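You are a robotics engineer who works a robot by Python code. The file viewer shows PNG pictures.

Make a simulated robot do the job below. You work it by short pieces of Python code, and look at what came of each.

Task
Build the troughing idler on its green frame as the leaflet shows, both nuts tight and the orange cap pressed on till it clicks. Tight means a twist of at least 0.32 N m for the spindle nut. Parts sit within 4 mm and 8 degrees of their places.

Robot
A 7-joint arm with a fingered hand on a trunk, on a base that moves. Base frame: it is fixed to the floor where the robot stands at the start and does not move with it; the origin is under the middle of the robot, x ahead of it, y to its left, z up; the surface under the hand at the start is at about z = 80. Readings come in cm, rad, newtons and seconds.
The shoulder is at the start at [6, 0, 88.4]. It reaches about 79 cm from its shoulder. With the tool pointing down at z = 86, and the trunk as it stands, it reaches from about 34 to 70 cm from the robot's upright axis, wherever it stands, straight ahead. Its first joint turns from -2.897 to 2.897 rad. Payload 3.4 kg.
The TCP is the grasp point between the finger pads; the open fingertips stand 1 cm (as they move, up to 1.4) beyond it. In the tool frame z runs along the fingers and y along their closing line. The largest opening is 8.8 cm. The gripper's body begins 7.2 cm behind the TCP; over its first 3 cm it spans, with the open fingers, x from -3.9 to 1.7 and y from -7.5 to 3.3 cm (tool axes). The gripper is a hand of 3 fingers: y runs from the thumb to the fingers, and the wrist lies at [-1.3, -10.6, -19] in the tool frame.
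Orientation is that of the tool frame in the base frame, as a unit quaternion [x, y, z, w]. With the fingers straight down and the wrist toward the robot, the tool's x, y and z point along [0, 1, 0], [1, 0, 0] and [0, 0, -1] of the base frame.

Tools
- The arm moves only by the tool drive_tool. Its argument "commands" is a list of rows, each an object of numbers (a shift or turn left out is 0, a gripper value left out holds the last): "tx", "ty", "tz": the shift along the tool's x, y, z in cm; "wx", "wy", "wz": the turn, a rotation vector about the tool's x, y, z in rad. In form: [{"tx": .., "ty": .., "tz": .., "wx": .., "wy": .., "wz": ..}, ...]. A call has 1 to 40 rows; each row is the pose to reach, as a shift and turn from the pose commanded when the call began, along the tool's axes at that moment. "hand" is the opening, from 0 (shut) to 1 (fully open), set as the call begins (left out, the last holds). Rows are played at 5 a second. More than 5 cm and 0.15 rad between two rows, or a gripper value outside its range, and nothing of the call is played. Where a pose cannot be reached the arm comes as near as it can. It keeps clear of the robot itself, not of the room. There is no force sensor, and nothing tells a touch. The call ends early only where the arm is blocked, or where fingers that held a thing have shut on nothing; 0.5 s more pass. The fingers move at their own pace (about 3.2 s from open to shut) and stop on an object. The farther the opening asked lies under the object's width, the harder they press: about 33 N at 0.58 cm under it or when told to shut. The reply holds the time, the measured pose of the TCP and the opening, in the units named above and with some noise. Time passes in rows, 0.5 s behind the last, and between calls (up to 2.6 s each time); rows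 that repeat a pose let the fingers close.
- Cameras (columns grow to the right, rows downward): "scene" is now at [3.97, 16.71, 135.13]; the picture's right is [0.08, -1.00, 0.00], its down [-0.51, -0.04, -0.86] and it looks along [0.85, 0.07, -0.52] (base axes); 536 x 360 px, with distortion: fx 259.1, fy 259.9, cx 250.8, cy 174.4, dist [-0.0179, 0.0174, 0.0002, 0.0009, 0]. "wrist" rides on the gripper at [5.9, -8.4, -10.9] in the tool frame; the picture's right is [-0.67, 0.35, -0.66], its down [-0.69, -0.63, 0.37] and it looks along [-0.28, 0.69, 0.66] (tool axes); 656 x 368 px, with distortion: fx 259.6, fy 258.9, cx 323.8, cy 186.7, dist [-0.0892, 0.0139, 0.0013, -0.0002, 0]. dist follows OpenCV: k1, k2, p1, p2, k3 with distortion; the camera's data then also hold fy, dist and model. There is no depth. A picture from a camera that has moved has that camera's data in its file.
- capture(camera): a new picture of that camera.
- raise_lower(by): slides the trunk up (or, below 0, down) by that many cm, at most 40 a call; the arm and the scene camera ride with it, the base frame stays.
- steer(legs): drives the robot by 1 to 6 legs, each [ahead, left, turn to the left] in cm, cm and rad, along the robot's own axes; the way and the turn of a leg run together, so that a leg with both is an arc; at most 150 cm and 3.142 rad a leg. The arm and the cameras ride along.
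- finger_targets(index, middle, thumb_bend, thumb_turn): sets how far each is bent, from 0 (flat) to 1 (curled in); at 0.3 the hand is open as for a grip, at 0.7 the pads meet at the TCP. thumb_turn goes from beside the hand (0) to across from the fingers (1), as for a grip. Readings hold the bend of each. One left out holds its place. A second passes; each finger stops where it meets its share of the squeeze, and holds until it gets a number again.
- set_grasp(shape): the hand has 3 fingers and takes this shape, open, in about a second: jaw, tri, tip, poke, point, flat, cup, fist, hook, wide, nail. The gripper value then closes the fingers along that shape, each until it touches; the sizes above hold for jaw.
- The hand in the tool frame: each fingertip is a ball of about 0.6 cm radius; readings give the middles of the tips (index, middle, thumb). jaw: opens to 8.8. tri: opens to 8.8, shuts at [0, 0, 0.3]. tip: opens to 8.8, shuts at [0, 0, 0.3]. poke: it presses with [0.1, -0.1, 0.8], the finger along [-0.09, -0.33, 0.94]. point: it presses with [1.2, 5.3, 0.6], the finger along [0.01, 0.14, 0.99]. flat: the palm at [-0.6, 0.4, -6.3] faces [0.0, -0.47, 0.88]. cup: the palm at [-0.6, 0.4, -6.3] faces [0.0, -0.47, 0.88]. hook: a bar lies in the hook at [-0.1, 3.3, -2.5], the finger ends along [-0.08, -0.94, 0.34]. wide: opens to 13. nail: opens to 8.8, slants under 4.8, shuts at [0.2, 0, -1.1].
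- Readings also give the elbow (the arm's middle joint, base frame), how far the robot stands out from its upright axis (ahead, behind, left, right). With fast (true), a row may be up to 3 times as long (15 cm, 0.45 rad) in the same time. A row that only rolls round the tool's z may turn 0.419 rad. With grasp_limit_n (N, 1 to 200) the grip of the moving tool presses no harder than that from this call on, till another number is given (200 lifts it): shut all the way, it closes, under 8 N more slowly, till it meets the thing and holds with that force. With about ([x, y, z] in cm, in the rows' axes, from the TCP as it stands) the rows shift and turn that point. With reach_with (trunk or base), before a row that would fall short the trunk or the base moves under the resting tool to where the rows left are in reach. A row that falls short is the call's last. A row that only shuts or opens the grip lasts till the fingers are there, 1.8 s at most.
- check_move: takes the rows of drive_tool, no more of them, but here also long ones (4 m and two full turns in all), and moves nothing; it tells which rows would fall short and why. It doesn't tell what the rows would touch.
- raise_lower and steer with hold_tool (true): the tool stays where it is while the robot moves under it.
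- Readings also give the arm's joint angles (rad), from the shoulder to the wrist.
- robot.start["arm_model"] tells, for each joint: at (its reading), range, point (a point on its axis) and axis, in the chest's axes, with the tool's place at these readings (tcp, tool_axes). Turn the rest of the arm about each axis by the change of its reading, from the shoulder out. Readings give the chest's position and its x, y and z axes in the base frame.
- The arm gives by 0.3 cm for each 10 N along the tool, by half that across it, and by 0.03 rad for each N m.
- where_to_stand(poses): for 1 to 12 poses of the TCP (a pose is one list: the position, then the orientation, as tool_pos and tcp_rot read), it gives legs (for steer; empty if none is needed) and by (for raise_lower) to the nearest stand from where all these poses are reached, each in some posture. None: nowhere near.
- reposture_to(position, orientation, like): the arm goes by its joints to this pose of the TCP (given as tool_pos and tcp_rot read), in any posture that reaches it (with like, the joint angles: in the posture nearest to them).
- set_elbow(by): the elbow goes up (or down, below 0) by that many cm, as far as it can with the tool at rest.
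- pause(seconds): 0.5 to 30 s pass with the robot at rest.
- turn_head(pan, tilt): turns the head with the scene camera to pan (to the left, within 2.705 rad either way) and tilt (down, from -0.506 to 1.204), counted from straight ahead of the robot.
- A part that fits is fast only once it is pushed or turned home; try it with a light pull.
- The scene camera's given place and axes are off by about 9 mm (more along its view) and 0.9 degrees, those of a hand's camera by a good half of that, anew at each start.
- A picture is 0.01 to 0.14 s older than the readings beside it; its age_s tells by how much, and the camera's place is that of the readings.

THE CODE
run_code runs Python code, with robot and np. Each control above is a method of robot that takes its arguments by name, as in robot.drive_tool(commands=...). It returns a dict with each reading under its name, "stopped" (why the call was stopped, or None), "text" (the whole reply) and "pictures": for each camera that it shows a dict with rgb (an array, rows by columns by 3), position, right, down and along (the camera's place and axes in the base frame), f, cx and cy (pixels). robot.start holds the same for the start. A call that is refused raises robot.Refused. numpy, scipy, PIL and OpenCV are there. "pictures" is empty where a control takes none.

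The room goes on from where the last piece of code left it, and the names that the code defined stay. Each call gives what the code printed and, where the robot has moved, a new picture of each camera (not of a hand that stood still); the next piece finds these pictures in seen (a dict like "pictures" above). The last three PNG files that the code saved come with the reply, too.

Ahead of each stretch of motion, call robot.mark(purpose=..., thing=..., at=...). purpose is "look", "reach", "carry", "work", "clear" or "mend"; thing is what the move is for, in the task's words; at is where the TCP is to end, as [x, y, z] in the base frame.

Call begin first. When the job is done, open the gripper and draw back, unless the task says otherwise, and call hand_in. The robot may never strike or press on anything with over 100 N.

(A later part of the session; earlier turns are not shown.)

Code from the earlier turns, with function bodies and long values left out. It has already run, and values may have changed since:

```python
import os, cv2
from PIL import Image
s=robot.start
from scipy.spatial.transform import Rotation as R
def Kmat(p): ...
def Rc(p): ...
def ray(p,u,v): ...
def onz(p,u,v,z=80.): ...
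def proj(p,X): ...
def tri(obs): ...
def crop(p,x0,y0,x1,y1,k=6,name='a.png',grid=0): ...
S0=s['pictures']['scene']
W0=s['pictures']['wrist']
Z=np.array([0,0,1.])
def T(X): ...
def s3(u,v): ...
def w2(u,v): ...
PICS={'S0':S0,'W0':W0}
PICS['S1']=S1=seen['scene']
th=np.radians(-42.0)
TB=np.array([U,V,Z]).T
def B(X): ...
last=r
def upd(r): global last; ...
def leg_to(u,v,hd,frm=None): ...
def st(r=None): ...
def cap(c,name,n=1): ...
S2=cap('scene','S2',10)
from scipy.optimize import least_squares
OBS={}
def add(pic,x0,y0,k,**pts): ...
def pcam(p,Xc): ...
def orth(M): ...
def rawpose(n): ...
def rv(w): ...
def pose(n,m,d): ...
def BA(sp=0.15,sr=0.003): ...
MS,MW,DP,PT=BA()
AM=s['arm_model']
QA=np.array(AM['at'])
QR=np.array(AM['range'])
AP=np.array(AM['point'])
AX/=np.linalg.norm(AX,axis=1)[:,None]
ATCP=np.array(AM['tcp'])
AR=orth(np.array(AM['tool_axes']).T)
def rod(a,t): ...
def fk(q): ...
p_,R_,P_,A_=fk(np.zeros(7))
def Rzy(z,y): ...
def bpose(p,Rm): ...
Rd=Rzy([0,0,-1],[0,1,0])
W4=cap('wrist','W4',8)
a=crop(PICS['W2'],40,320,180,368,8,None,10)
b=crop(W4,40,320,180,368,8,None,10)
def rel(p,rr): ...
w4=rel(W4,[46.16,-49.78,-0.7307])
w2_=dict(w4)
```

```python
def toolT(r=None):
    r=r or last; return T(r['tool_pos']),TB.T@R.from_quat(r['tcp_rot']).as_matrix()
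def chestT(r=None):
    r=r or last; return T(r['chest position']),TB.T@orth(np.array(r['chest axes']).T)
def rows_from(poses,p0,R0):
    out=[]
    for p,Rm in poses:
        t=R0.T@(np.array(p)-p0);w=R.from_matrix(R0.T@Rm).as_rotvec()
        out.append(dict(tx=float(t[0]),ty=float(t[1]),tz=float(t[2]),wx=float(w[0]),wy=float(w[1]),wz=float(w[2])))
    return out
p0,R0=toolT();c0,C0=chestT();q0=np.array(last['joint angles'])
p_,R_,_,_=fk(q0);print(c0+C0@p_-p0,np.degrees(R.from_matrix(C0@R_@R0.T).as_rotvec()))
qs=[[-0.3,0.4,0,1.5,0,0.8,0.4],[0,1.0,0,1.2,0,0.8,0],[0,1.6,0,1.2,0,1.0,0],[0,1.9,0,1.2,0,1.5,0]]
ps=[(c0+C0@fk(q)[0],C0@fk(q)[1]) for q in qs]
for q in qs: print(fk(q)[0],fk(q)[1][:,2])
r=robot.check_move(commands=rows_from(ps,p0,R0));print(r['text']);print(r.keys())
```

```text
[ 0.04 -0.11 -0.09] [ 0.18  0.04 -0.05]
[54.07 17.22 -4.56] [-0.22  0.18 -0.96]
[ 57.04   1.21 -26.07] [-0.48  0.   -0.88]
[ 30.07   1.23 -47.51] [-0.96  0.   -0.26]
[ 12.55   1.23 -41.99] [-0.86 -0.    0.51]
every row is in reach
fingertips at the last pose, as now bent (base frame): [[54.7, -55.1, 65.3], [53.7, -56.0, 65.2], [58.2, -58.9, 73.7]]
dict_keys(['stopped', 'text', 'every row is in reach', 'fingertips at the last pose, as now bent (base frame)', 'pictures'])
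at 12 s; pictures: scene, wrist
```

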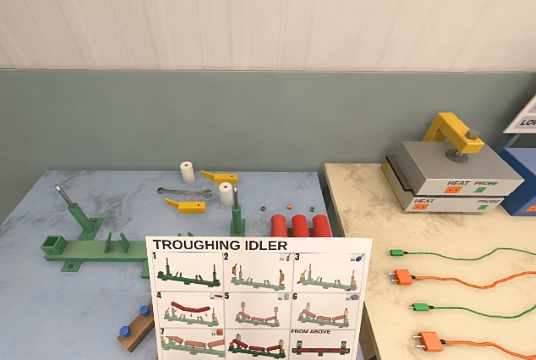

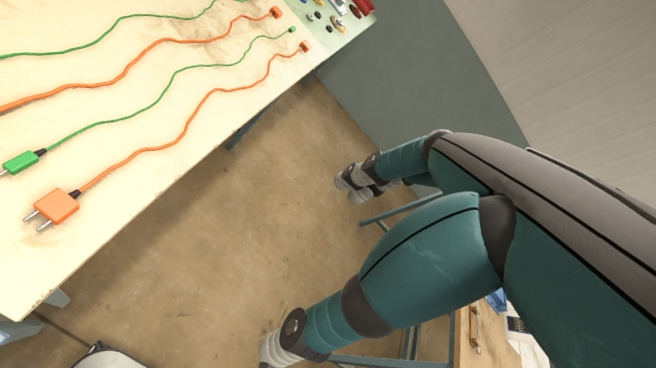

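```python
Rl=fk(qs[-1])[1]
for x in (10,2,-3):
    zs=list(range(-42,-16,2))
    pp=ps+[(c0+C0@np.array([x,1.2,z]),C0@Rl) for z in zs]
    r=robot.check_move(commands=rows_from(pp,p0,R0));print(x,list(zip(range(5,30),zs)),'\n',r['text'][:1500],'\n')
print(Rl@[0,-5,0.15])
```

```text
10 [(5, -42), (6, -40), (7, -38), (8, -36), (9, -34), (10, -32), (11, -30), (12, -28), (13, -26), (14, -24), (15, -22), (16, -20), (17, -18)] 
 would fall short: row 12, 13, 14, 15, 16, 17 (row 12: the arm would meet the robot's body; short by 1.4 cm and 0.0 rad; the last pose is in reach with the trunk moved by -35.0 cm; with reach_with the robot looks for a place from which the rows are in reach)
fingertips at the last pose, as now bent (base frame): [[52.8, -53.4, 89.3], [51.7, -54.4, 89.2], [56.2, -57.2, 97.7]] 

2 [(5, -42), (6, -40), (7, -38), (8, -36), (9, -34), (10, -32), (11, -30), (12, -28), (13, -26), (14, -24), (15, -22), (16, -20), (17, -18)] 
 would fall short: row 12, 13, 14, 15, 16, 17 (row 12: the arm would meet the robot's body; short by 1.5 cm and 0.0 rad; the last pose is in reach with the trunk moved by -35.0 cm; with reach_with the robot looks for a place from which the rows are in reach)
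fingertips at the last pose, as now bent (base frame): [[46.8, -48.1, 89.3], [45.8, -49.0, 89.2], [50.3, -51.9, 97.7]] 

-3 [(5, -42), (6, -40), (7, -38), (8, -36), (9, -34), (10, -32), (11, -30), (12, -28), (13, -26), (14, -24), (15, -22), (16, -20), (17, -18)] 
 would fall short: row 12, 13, 14, 15, 16, 17 (row 12: the arm would meet the robot's body; short by 1.5 cm and 0.0 rad; the last pose is in reach with the trunk moved by -40.0 cm; with reach_with the robot looks for a place from which the rows are in reach)
fingertips at the last pose, as now bent (base frame): [[43.1, -44.7, 89.3], [42.1, -45.7, 89.2], [46.6, -48.6, 97.7]] 

[ 2.42 -0.    4.38]
at 12 s; pictures: scene, wrist
```

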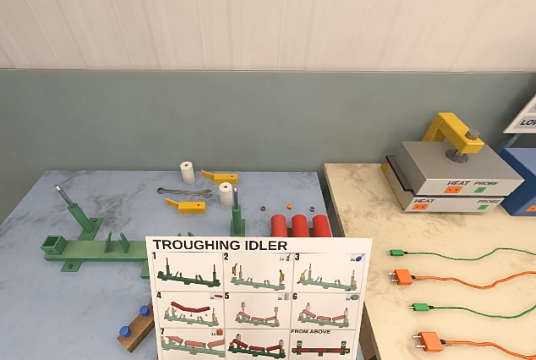

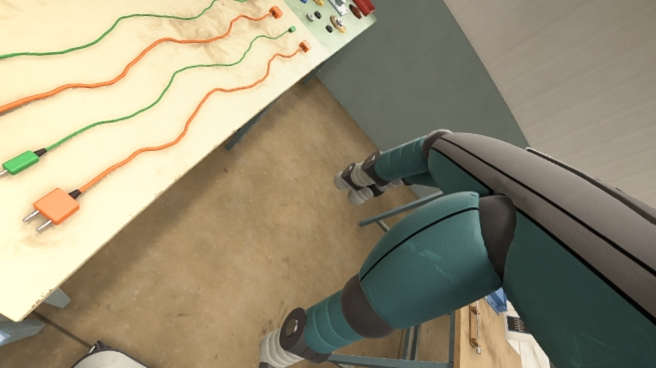

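```python
Rh=Rzy([-1,0,0],[0,0,-1])
def probe(pts,Rm):
    pp=ps[:3]+[(c0+C0@np.array(p,float),C0@Rm) for p in pts]
    r=robot.check_move(commands=rows_from(pp,p0,R0));print(pts[-1],r['text'][:140].split('\n')[0])
for z in (-23,-24,-25,-26,-27,-28,-29,-30,-32,-36):
    probe([[28,1.2,-36],[24,1.2,z],[-12,1.2,z]],Rh)
```

```text
[-12, 1.2, -23] would fall short: row 6 (row 6: the arm would meet the robot's body; short by 31.1 cm and 0.0 rad; no clear posture reaches the last pose fr
[-12, 1.2, -24] would fall short: row 6 (row 6: the arm would meet the robot's body; short by 31.1 cm and 0.0 rad; no clear posture reaches the last pose fr
[-12, 1.2, -25] would fall short: row 6 (row 6: the arm would meet the robot's body; short by 31.1 cm and 0.0 rad; no clear posture reaches the last pose fr
[-12, 1.2, -26] would fall short: row 6 (row 6: the arm would meet the robot's body; short by 31.1 cm and 0.0 rad; no clear posture reaches the last pose fr
[-12, 1.2, -27] would fall short: row 6 (row 6: the arm would meet the robot's body; short by 30.9 cm and 0.0 rad; no clear posture reaches the last pose fr
[-12, 1.2, -28] would fall short: row 6 (row 6: the arm would meet the robot's body; short by 30.9 cm and 0.0 rad; no clear posture reaches the last pose fr
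[-12, 1.2, -29] would fall short: row 6 (row 6: the arm would meet the robot's body; short by 30.9 cm and 0.0 rad; no clear posture reaches the last pose fr
[-12, 1.2, -30] would fall short: row 6 (row 6: the arm would meet the robot's body; short by 30.5 cm and 0.0 rad; no clear posture reaches the last pose fr
[-12, 1.2, -32] would fall short: row 6 (row 6: the arm would meet the robot's body; short by 19.7 cm and 0.0 rad; no clear posture reaches the last pose fr
[-12, 1.2, -36] would fall short: row 6 (row 6: the arm would meet the robot's body; short by 15.3 cm and 0.0 rad; no clear posture reaches the last pose fr
at 12 s; pictures: scene, wrist
```

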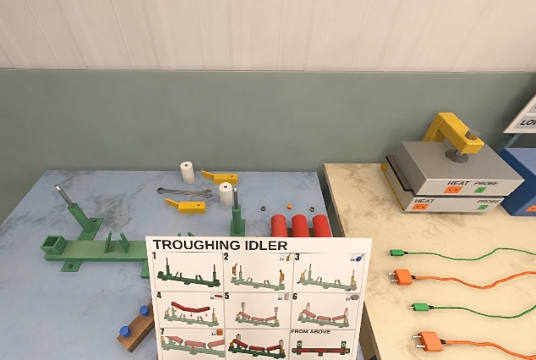

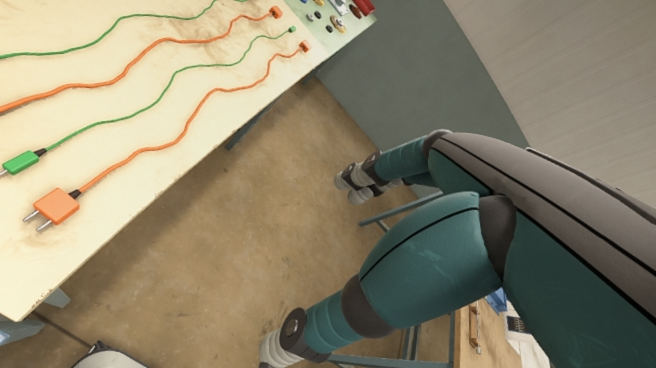

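```python
def cam(n):
    return pose(n,MS if n[0]=='S' else MW,DP.get(n,np.zeros(6)))
def rayT(n,u,v):
    p=PICS[n];c,Rm=cam(n)
    x=cv2.undistortPointsIter(np.array([[[u,v]]],float),Kmat(p),np.array(p['dist'],float),None,None,(3,100,1e-9))[0,0]
    d=Rm@np.array([x[0],x[1],1.]);return c,d/np.linalg.norm(d)
def hit(n,u,v,val,ax=2):
    c,d=rayT(n,u,v);return c+d*(val-c[ax])/d[ax]
def prj(n,X):
    c,Rm=cam(n);return pcam(PICS[n],(np.array(X,float)-c)@Rm)
def triT(obs):
    A=np.zeros((3,3));b=np.zeros(3)
    for n,u,v in obs:
        c,d=rayT(n,u,v);M=np.eye(3)-np.outer(d,d);A+=M;b+=M@c
    X=np.linalg.solve(A,b);return X,[np.round(prj(n,X)-[u,v],1).tolist() for n,u,v in obs]
X=hit('S0',314,202,87.6);print(X,hit('S0',331,170,X[0],0),hit('S0',345,218,87.6),hit('S2',377.5,228.5,87.6),hit('S2',335,223.5,87.6))
crop(S0,280,140,380,260,10,'a.png',10)
crop(S2,265,210,400,350,8,'b.png',10)
crop(W0,330,110,610,300,5,'c.png',20)
```

```text
[50.19 48.05 87.6 ] [ 50.19  44.53 100.45] [50.37 37.65 87.6 ] [50.57 48.34 87.6 ] [41.99 49.58 87.6 ]
at 12 s; pictures: a.png, b.png, c.png
```

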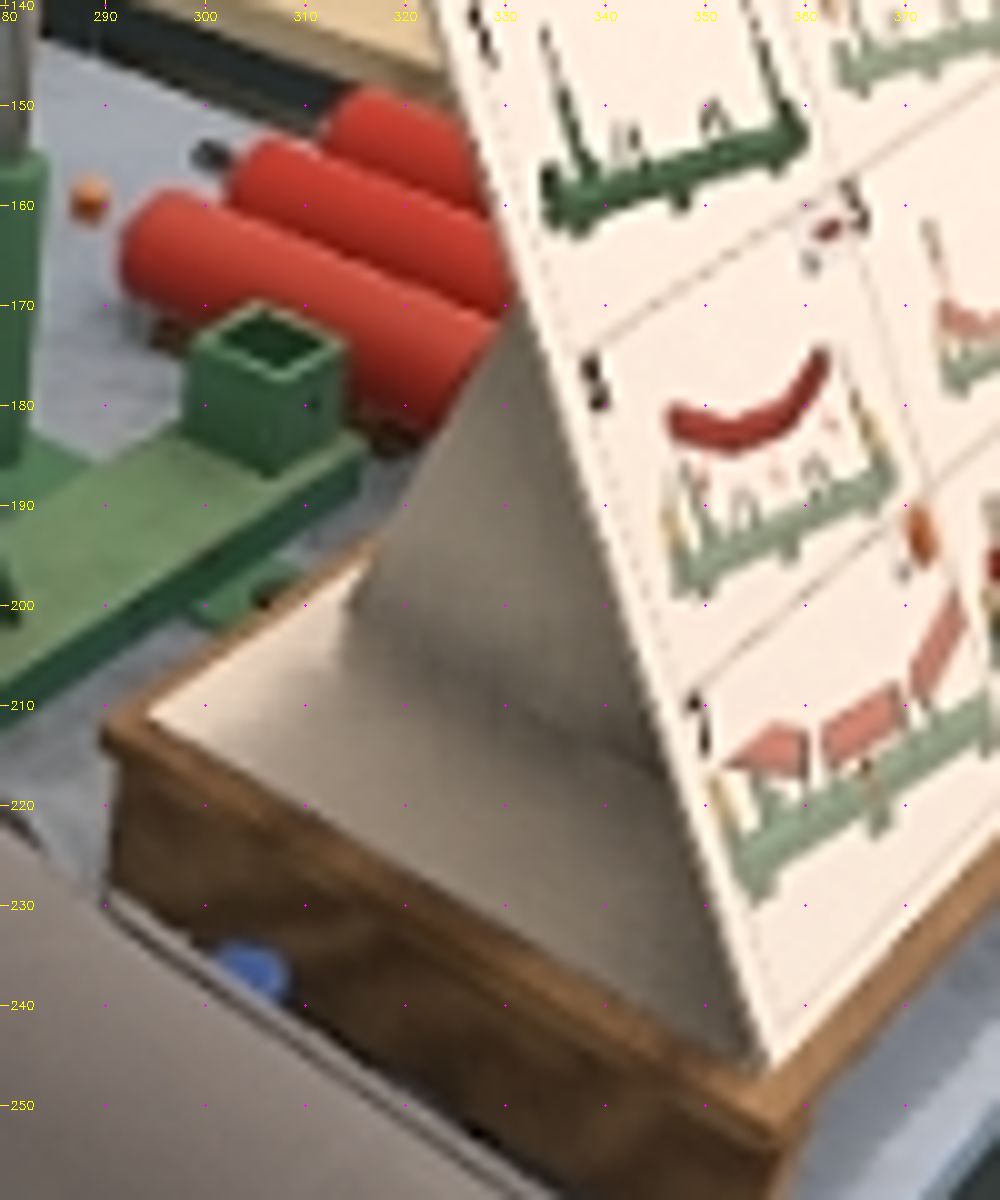

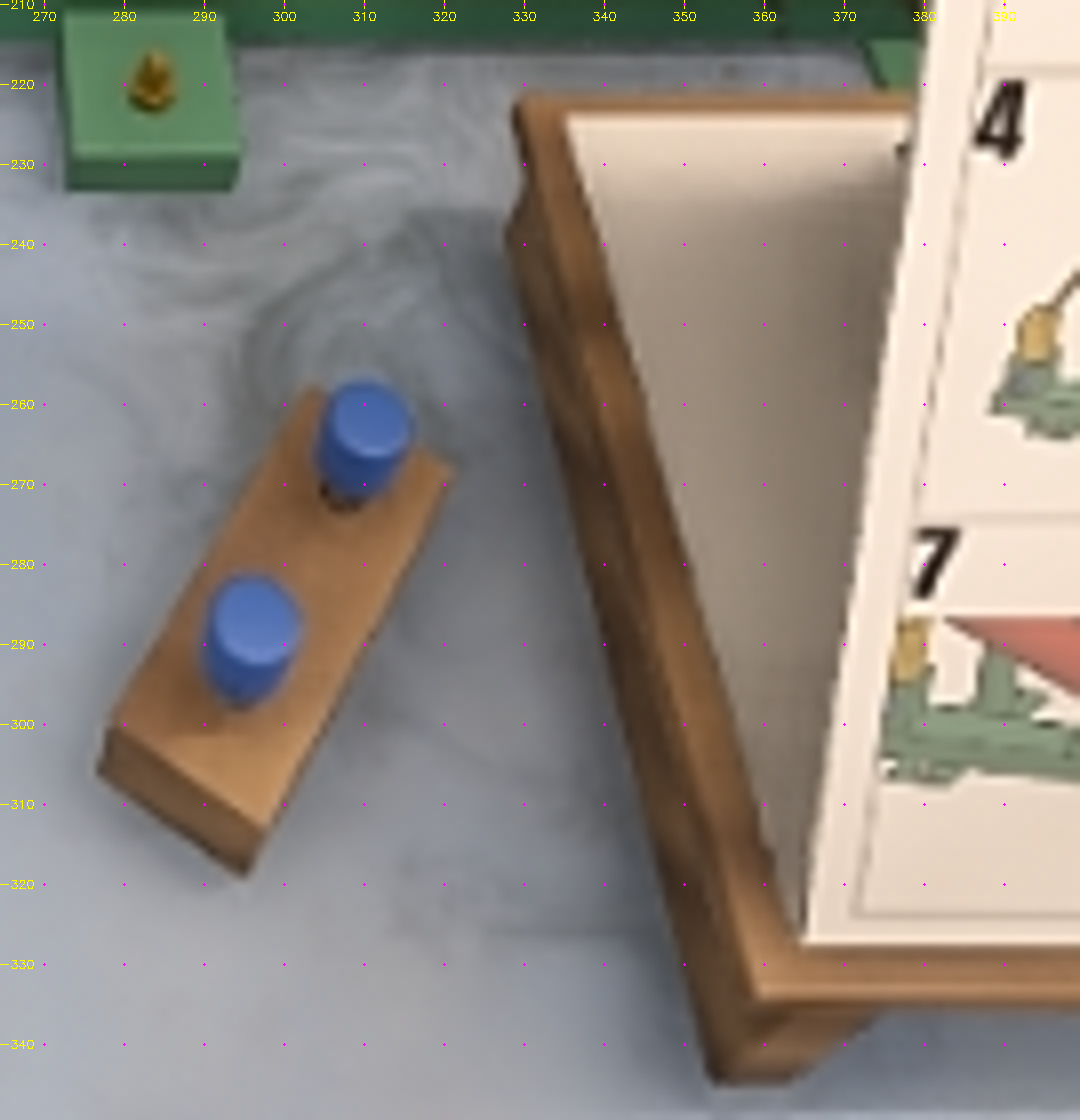

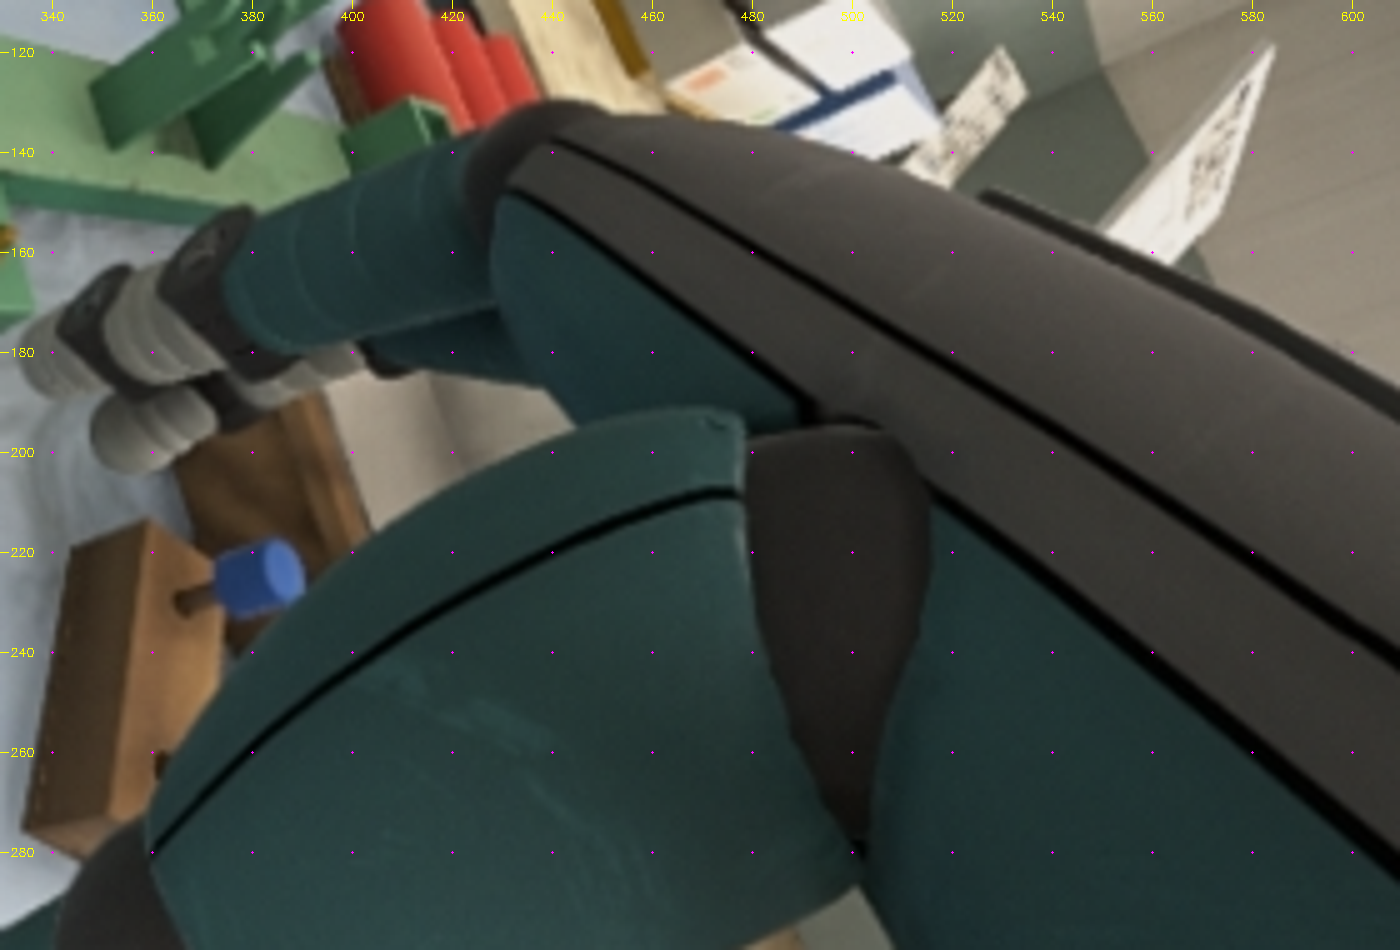

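```python
l1=leg_to(34,-8,0); g=B([34,-8,0]); l2=leg_to(19,7,np.pi/2,frm=(g[0],g[1],th))
print(l1,l2)
robot.mark(purpose='reach',thing='yellow bracket',at=list(B([-3.5,41.5,122])))
upd(robot.steer(legs=[l1,l2]));st()
upd(robot.turn_head(pan=-0.35,tilt=1.05));st();print(last['text'])
S5=p=cap('scene','S5',10);W5=cap('wrist','W5',10)
crop(p,0,0,536,360,3,'a.png');crop(W5,0,0,656,368,2,'b.png')
```

```text
[-33.51206293121255, -2.141792995645721, 0.003961714162381558] [-1.0321019939208966e-15, 23.561944901923454, 1.5707963267948966]
stop None | tcpT [ -4.17  39.92 122.23] open 8.76 | robotT [19.    5.89] 1.595 chest z 111.45 | q [-0.667, -0.262, 0.161, 1.819, -0.461, 1.159, 0.927] t 18.3
stop None | tcpT [ -4.06  39.85 122.15] open 8.76 | robotT [19.01  5.89] 1.595 chest z 111.45 | q [-0.667, -0.262, 0.161, 1.819, -0.461, 1.159, 0.927] t 20.6
clock: 20.6
tool_pos: [23.65, 32.33, 122.15]
tcp_rot: [0.348, 0.938, 0.0, 0.001]
opening: 8.76
shape: jaw
bend: [0.3, 0.3, 0.3, 0.97]
fingertips: [[0.44, 4.95, 0.21], [-0.85, 5.0, 0.3], [-0.02, -4.99, 0.15]]
joint angles: [-0.667, -0.262, 0.161, 1.819, -0.461, 1.159, 0.927]
elbow: [21.27, -7.09, 137.14]
trunk travel left (down, up): [-58.7, 0.3]
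robot x, y, heading: [18.07, -8.34, 0.862]
stands out: [40.8, 27.8, 30.2, 27.4]
chest position: [18.26, -8.4, 111.45]
chest axes: [[0.6526, 0.7577, 0.0007], [-0.7577, 0.6526, -0.0008], [-0.001, 0.0, 1.0]]
head pan, tilt: [-0.349, 1.051]
at 21 s; pictures: scene, wrist, a.png, b.png
```

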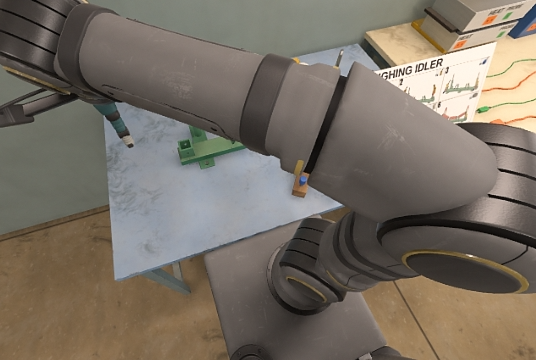

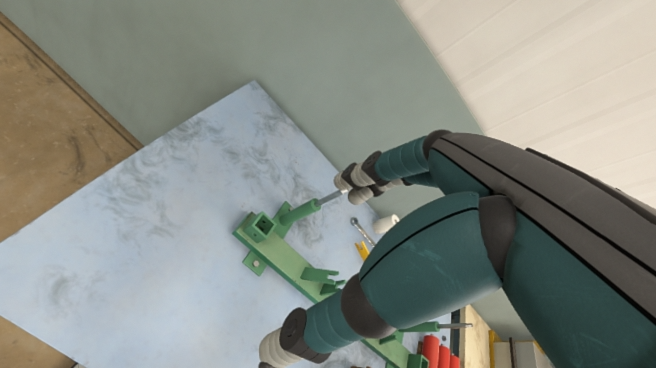

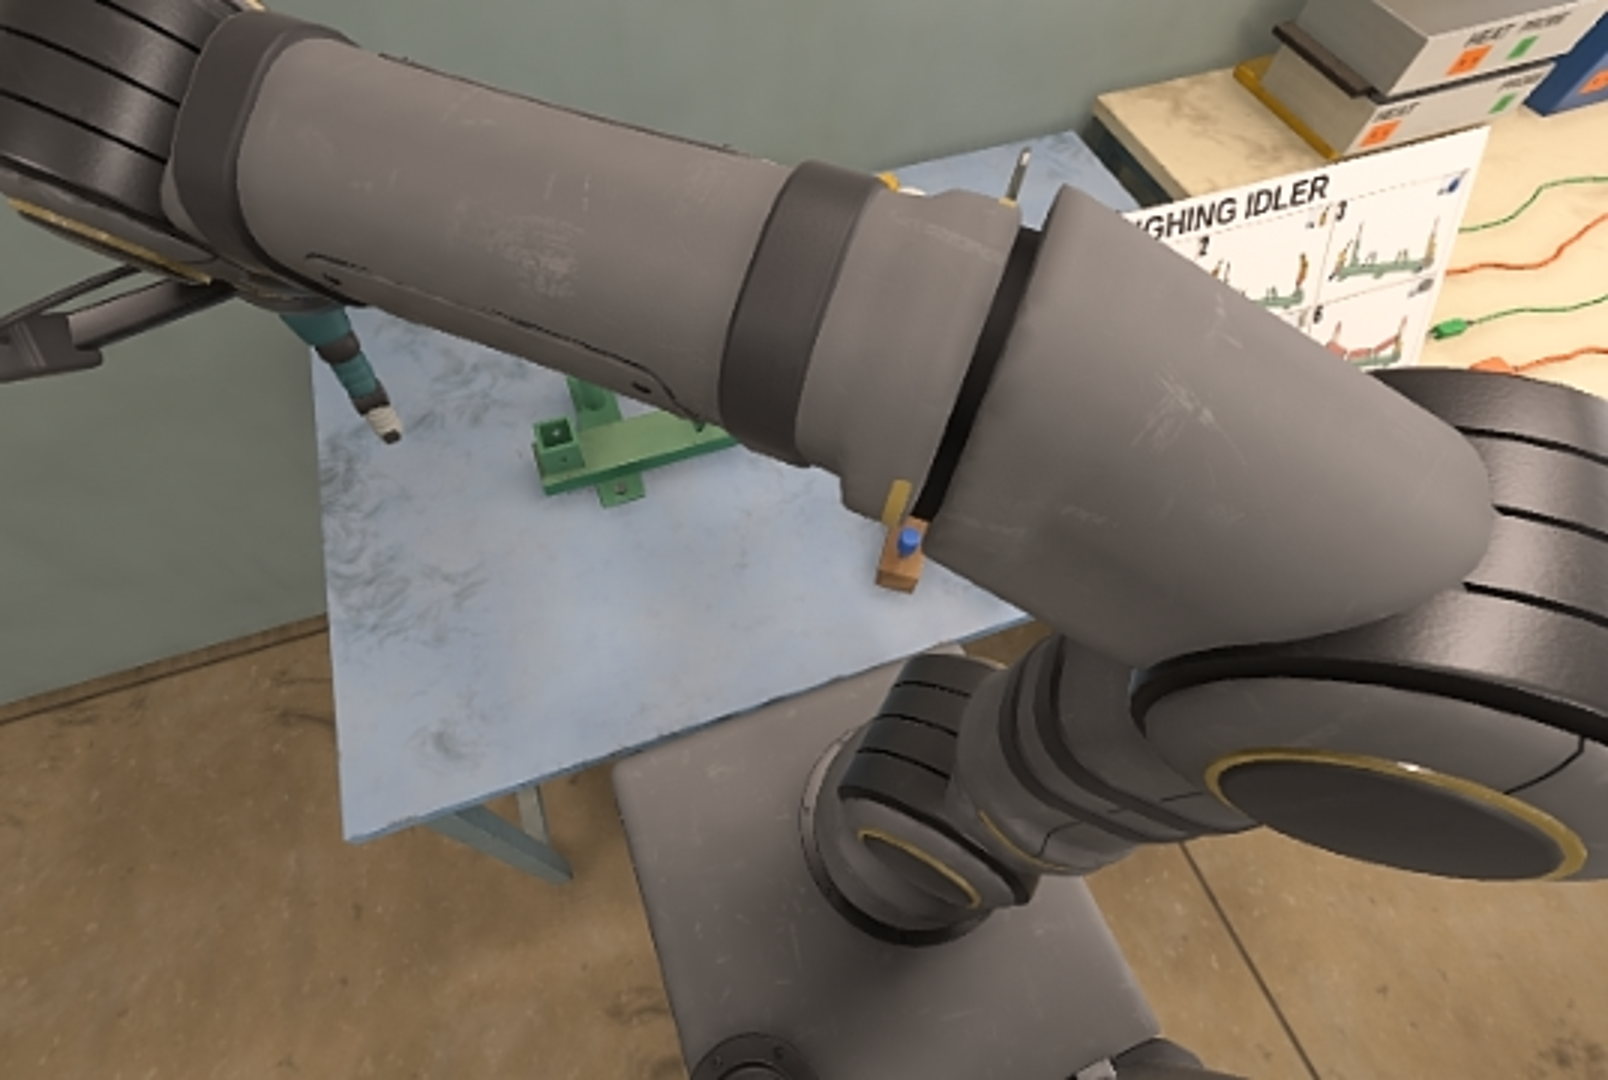

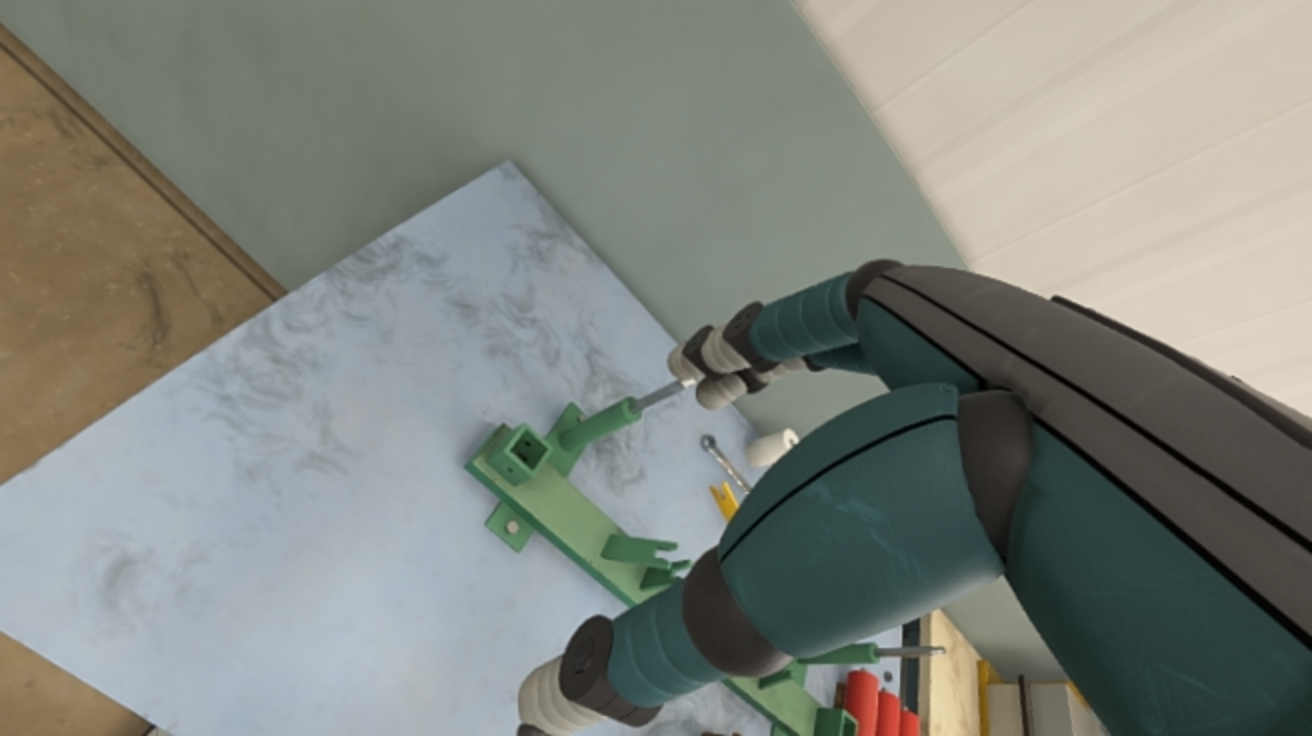

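```python
def show(n,x0,y0,x1,y1,k,name,pts=None,segs=None,grid=0,col=(255,0,255)):
    c=crop(PICS[n],x0,y0,x1,y1,k,None,grid)
    f=lambda X:((prj(n,X)-[x0,y0]+.5)*k-.5)
    cc,Rm=cam(n)
    if pts is not None:
        for X in pts:
            if (np.array(X)-cc)@Rm[:,2]>1:
                a=f(X)
                if np.abs(a).max()<1e4: cv2.drawMarker(c,tuple(int(round(t)) for t in a),(255,0,0),cv2.MARKER_CROSS,9,1)
    if segs is not None:
        for sg in segs:
            sg=np.array(sg,float)
            if len(sg)==2: sg=np.linspace(sg[0],sg[1],8)
            Xc=(sg-cc)@Rm
            if (Xc[:,2]>1).all() and (np.abs(Xc[:,:2]/Xc[:,2:]).max()<2.2): cv2.polylines(c,[(f(sg)*16).round().astype(np.int32)],False,col,1,cv2.LINE_AA,4)
    if name: Image.fromarray(c).save(name)
    return c
show('W5',220,170,490,368,5,'a.png',pts=PT.values());show('S5',165,30,370,210,6,'b.png',pts=PT.values())
def ik(p,Rm,q,it=60,ref=None,gain=0.0):
    q=np.array(q,float)
    for _ in range(it):
        p_,R_,P,A=fk(q);e=np.r_[(p-p_)/20,R.from_matrix(Rm@R_.T).as_rotvec()]
        if np.abs(e).max()<2e-4 and gain==0: break
        J=np.vstack([np.cross(A,p_-P).T/20,A.T])
        free=np.ones(7)
        for _2 in range(2):
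            Jf=J*free;Jp=Jf.T@np.linalg.inv(Jf@Jf.T+1e-3*np.eye(6));dq=Jp@e
            if ref is not None: dq+=(np.eye(7)-Jp@Jf)@(gain*(ref-q)*free)
            bad=((q>=QR[:,1]-1e-6)&(dq>0))|((q<=QR[:,0]+1e-6)&(dq<0))
            if not bad.any():break
            free[bad]=0
        dq*=min(1,0.25/max(np.abs(dq).max(),1e-9));q=np.clip(q+dq,QR[:,0],QR[:,1])
    p_,R_,P,A=fk(q);return q,np.linalg.norm(p-p_)+20*np.linalg.norm(R.from_matrix(Rm@R_.T).as_rotvec())
def sdbox(X,c,h,Rm=np.eye(3)):
    d=np.abs((X-c)@Rm)-h;return np.linalg.norm(np.maximum(d,0),axis=-1)+np.minimum(d.max(-1),0)
def box(u0,u1,v0,v1,z0,z1): 
    c=np.array([u0+u1,v0+v1,z0+z1])/2;h=np.array([u1-u0,v1-v0,z1-z0])/2;return lambda X:sdbox(X,c,h)
def cyl(a,b,r):
    a=np.array(a,float);b=np.array(b,float);L=np.linalg.norm(b-a);e=(b-a)/L
    def f(X):
        t=(X-a)@e;rr=np.linalg.norm(X-a-t[...,None]*e,axis=-1);d=np.stack([rr-r,np.abs(t-L/2)-L/2],-1)
        return np.linalg.norm(np.maximum(d,0),axis=-1)+np.minimum(d.max(-1),0)
    return f
Rleaf=np.array([[1,0,0],[0,.5,.866],[0,-.866,.5]]).T
Rsup=np.array([[1,0,0],[0,-.27,.963],[0,-.963,-.27]]).T
ENV=dict(table=box(-26,89,27.3,98,70,80.4),wall=box(-100,200,99.5,110,0,200),leaf=lambda X:sdbox(X,np.array([63,37.7,101.2]),np.array([21.2,15.1,.3]),Rleaf),
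 sup=lambda X:sdbox(X,np.array([63,45.2-.96*3,98.4-.27*3]),np.array([13,11.3,3]),Rsup),riser=box(40.9,85.1,29.3,50.2,80,87.6),beam=box(-1.3,65,56.6,62.5,80,83.4),
 sockL=box(-.3,3.85,57.5,61.6,83,87.7),sockR=box(59.9,64,57.5,61.6,83,87.7),postL=cyl([6.76,68.05,80],[6.76,68.05,93.7],1.3),postR=cyl([57,68.05,80],[57,68.05,93.7],1.3),
 spL=cyl([6.76,68.05,93],[6.76,68.05,103.1],.5),spR=cyl([57,68.05,93],[57,68.05,103.1],.5),forkL=box(17,23.5,57.7,61.4,83,90),forkR=box(40.2,46.7,57.7,61.4,83,90),nip=box(29.4,34.4,51.5,57,80,84.7),
 pin1=cyl([32,36.3,80],[32,36.3,87.9],1),pin2=cyl([35.25,40.9,80],[35.25,40.9,87.9],1),block=lambda X:sdbox(X,np.array([33.6,38.6,82]),np.array([5.2,1.8,2]),rv([0,0,.954])),
 wh1=cyl([36.4,92.3,80],[36.4,92.3,88.8],2.3),wh2=cyl([52.4,81.3,80],[52.4,81.3,88.8],2.3),y1=box(31,45,75.6,80.5,80,83.6),y2=box(42,56,90.2,95,80,83.6),reds=box(68.5,87,55.5,72.5,80,87),cream=box(90,200,27,98,70,86),press=box(100,140,60,98,80,118))
HS=np.array([[-1.27,-10.6,-19,5.3],[-1.27,-8.5,-16.2,4.5],[-1.27,-6.4,-13.4,3.9],[-1.1,-4.6,-10.4,3],[-1.1,-2,-8.6,2.8],[-.8,1,-7.6,2.4],[0,-4,-7,2],[6.2,-9.1,-11.6,2.3],[4,-8.2,-12.6,1.5]])
def fing(op): 
    h=op/2+.6
    return np.array([[.5,h,.3,.62],[-.9,h,.3,.62],[0,-h,.3,.62],[.9,h*.7+2,-2.5,1],[-1.3,h*.7+2,-2.5,1],[1,h*.3+2.4,-5.3,1.1],[-1.4,h*.3+2.4,-5.3,1.1],[0,-h*.7-1.5,-2.2,1],[0,-h*.3-2.6,-4.6,1.3]])
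def spheres(q,c,C,op=4):
    p,Rm,P,A=fk(q);S=[(P[1],5.6,'sh'),(P[3],6.2,'elb')]
    for t in (6,11,16): S.append((P[1]+A[2]*t,4.8,'upper'))
    S.append(((P[1]+A[2]*16+P[3])/2,5.5,'upper2'));S.append(((P[4]+P[3])/2,5.4,'fore0'))
    for t,r_ in ((0,4.6),(.2,4.2),(.4,3.9),(.6,3.8),(.8,4)): S.append((P[4]+(P[5]-P[4])*t,r_,'fore'))
    for i,h in enumerate(HS): S.append((p+Rm@h[:3],h[3],'cam' if i>=7 else 'hand%d'%i))
    for i,h in enumerate(fing(op)): S.append((p+Rm@h[:3],h[3],'tip' if i<3 else 'fing'))
    return c+np.array([a[0] for a in S])@C.T,np.array([a[1] for a in S]),[a[2] for a in S]
def clear(q,c,C,op=4,skip=(),n=3):
    X,r_,nm=spheres(q,c,C,op);out=[]
    for k,f in ENV.items():
        if k in skip: continue
        d=f(X)-r_;i=d.argmin();out.append((round(float(d[i]),1),k,nm[i]))
    return sorted(out)[:n]
def stance(u,v,h=np.pi/2,z=111.45): return np.array([u,v,z]),rv([0,0,h])
def ikT(p,Rm,q,c,C,**k): return ik(C.T@(np.array(p,float)-c),C.T@Rm,q,**k)
def ikup(p,Rm,c,C,sw=0.,flip=False):
    "closed form; sw = elbow swivel to the left"
    p=C.T@(np.array(p,float)-c);Rm=C.T@Rm;w=p+Rm@[-1.27,-10.59,-18.99];sh=np.array([6.06,-.07,.03]);d=w-sh;L=np.linalg.norm(d);e=d/L
    a=np.hypot(26.04,3.44);b=np.hypot(31.06,3.41);Lc=min(L,56.95)
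    al=np.arccos((a*a+Lc*Lc-b*b)/(2*a*Lc));q4=np.pi-np.arccos((a*a+b*b-Lc*Lc)/(2*a*b))
    up=Z-e*(Z@e);up/=np.linalg.norm(up);lf=np.cross(up,e);n=up*np.cos(sw)+lf*np.sin(sw)
    o1=np.arctan2(3.44,26.04);o2=np.arctan2(3.41,31.06)
    q4=q4+o1+o2;ang=al+o1;z3=e*np.cos(ang)+n*np.sin(ang);y3=np.cross(n,e);R3=np.array([np.cross(y3,z3),y3,z3]).T
    a1,a2,a3=R.from_matrix(R3).as_euler('ZYZ')
    wr=lambda x:(x+np.pi)%(2*np.pi)-np.pi
    if abs(a3)>2.2: a1,a2,a3=wr(a1+np.pi),-a2,wr(a3+np.pi)
    R7=(R3@rv([0,q4,0])).T@Rm@fk(np.zeros(7))[1].T;b1,b2,b3=R.from_matrix(R7).as_euler('ZYZ')
    if flip: b1,b2,b3=wr(b1+np.pi),-b2,wr(b3+np.pi)
    return np.array([-a1,a2,a3,q4,b1,b2,b3]),L
c0,C0=chestT();p0,R0=toolT();print(ikup(p0,R0,c0,C0),last['joint angles'])
X,r_,nm=spheres(last['joint angles'],c0,C0,8.8)
im=crop(S5,0,0,536,360,2,None);cc,Rm=cam('S5')
for x,rr in zip(X,r_):
    e=(x-cc)/np.linalg.norm(x-cc);a=np.cross(e,Z);a/=np.linalg.norm(a);b=np.cross(e,a);t=np.linspace(0,6.29,30)[:,None]
    cv2.polylines(im,[(prj('S5',x+rr*(a*np.cos(t)+b*np.sin(t)))*2).astype(np.int32)],True,(255,255,0),1)
Image.fromarray(im).save('c.png')
```

```text
(array([-0.88, -0.26,  0.  ,  1.82, -0.52,  1.18,  0.98]), np.float64(40.59390558861183)) [-0.667, -0.262, 0.161, 1.819, -0.461, 1.159, 0.927]
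at 21 s; pictures: a.png, b.png, c.png
```

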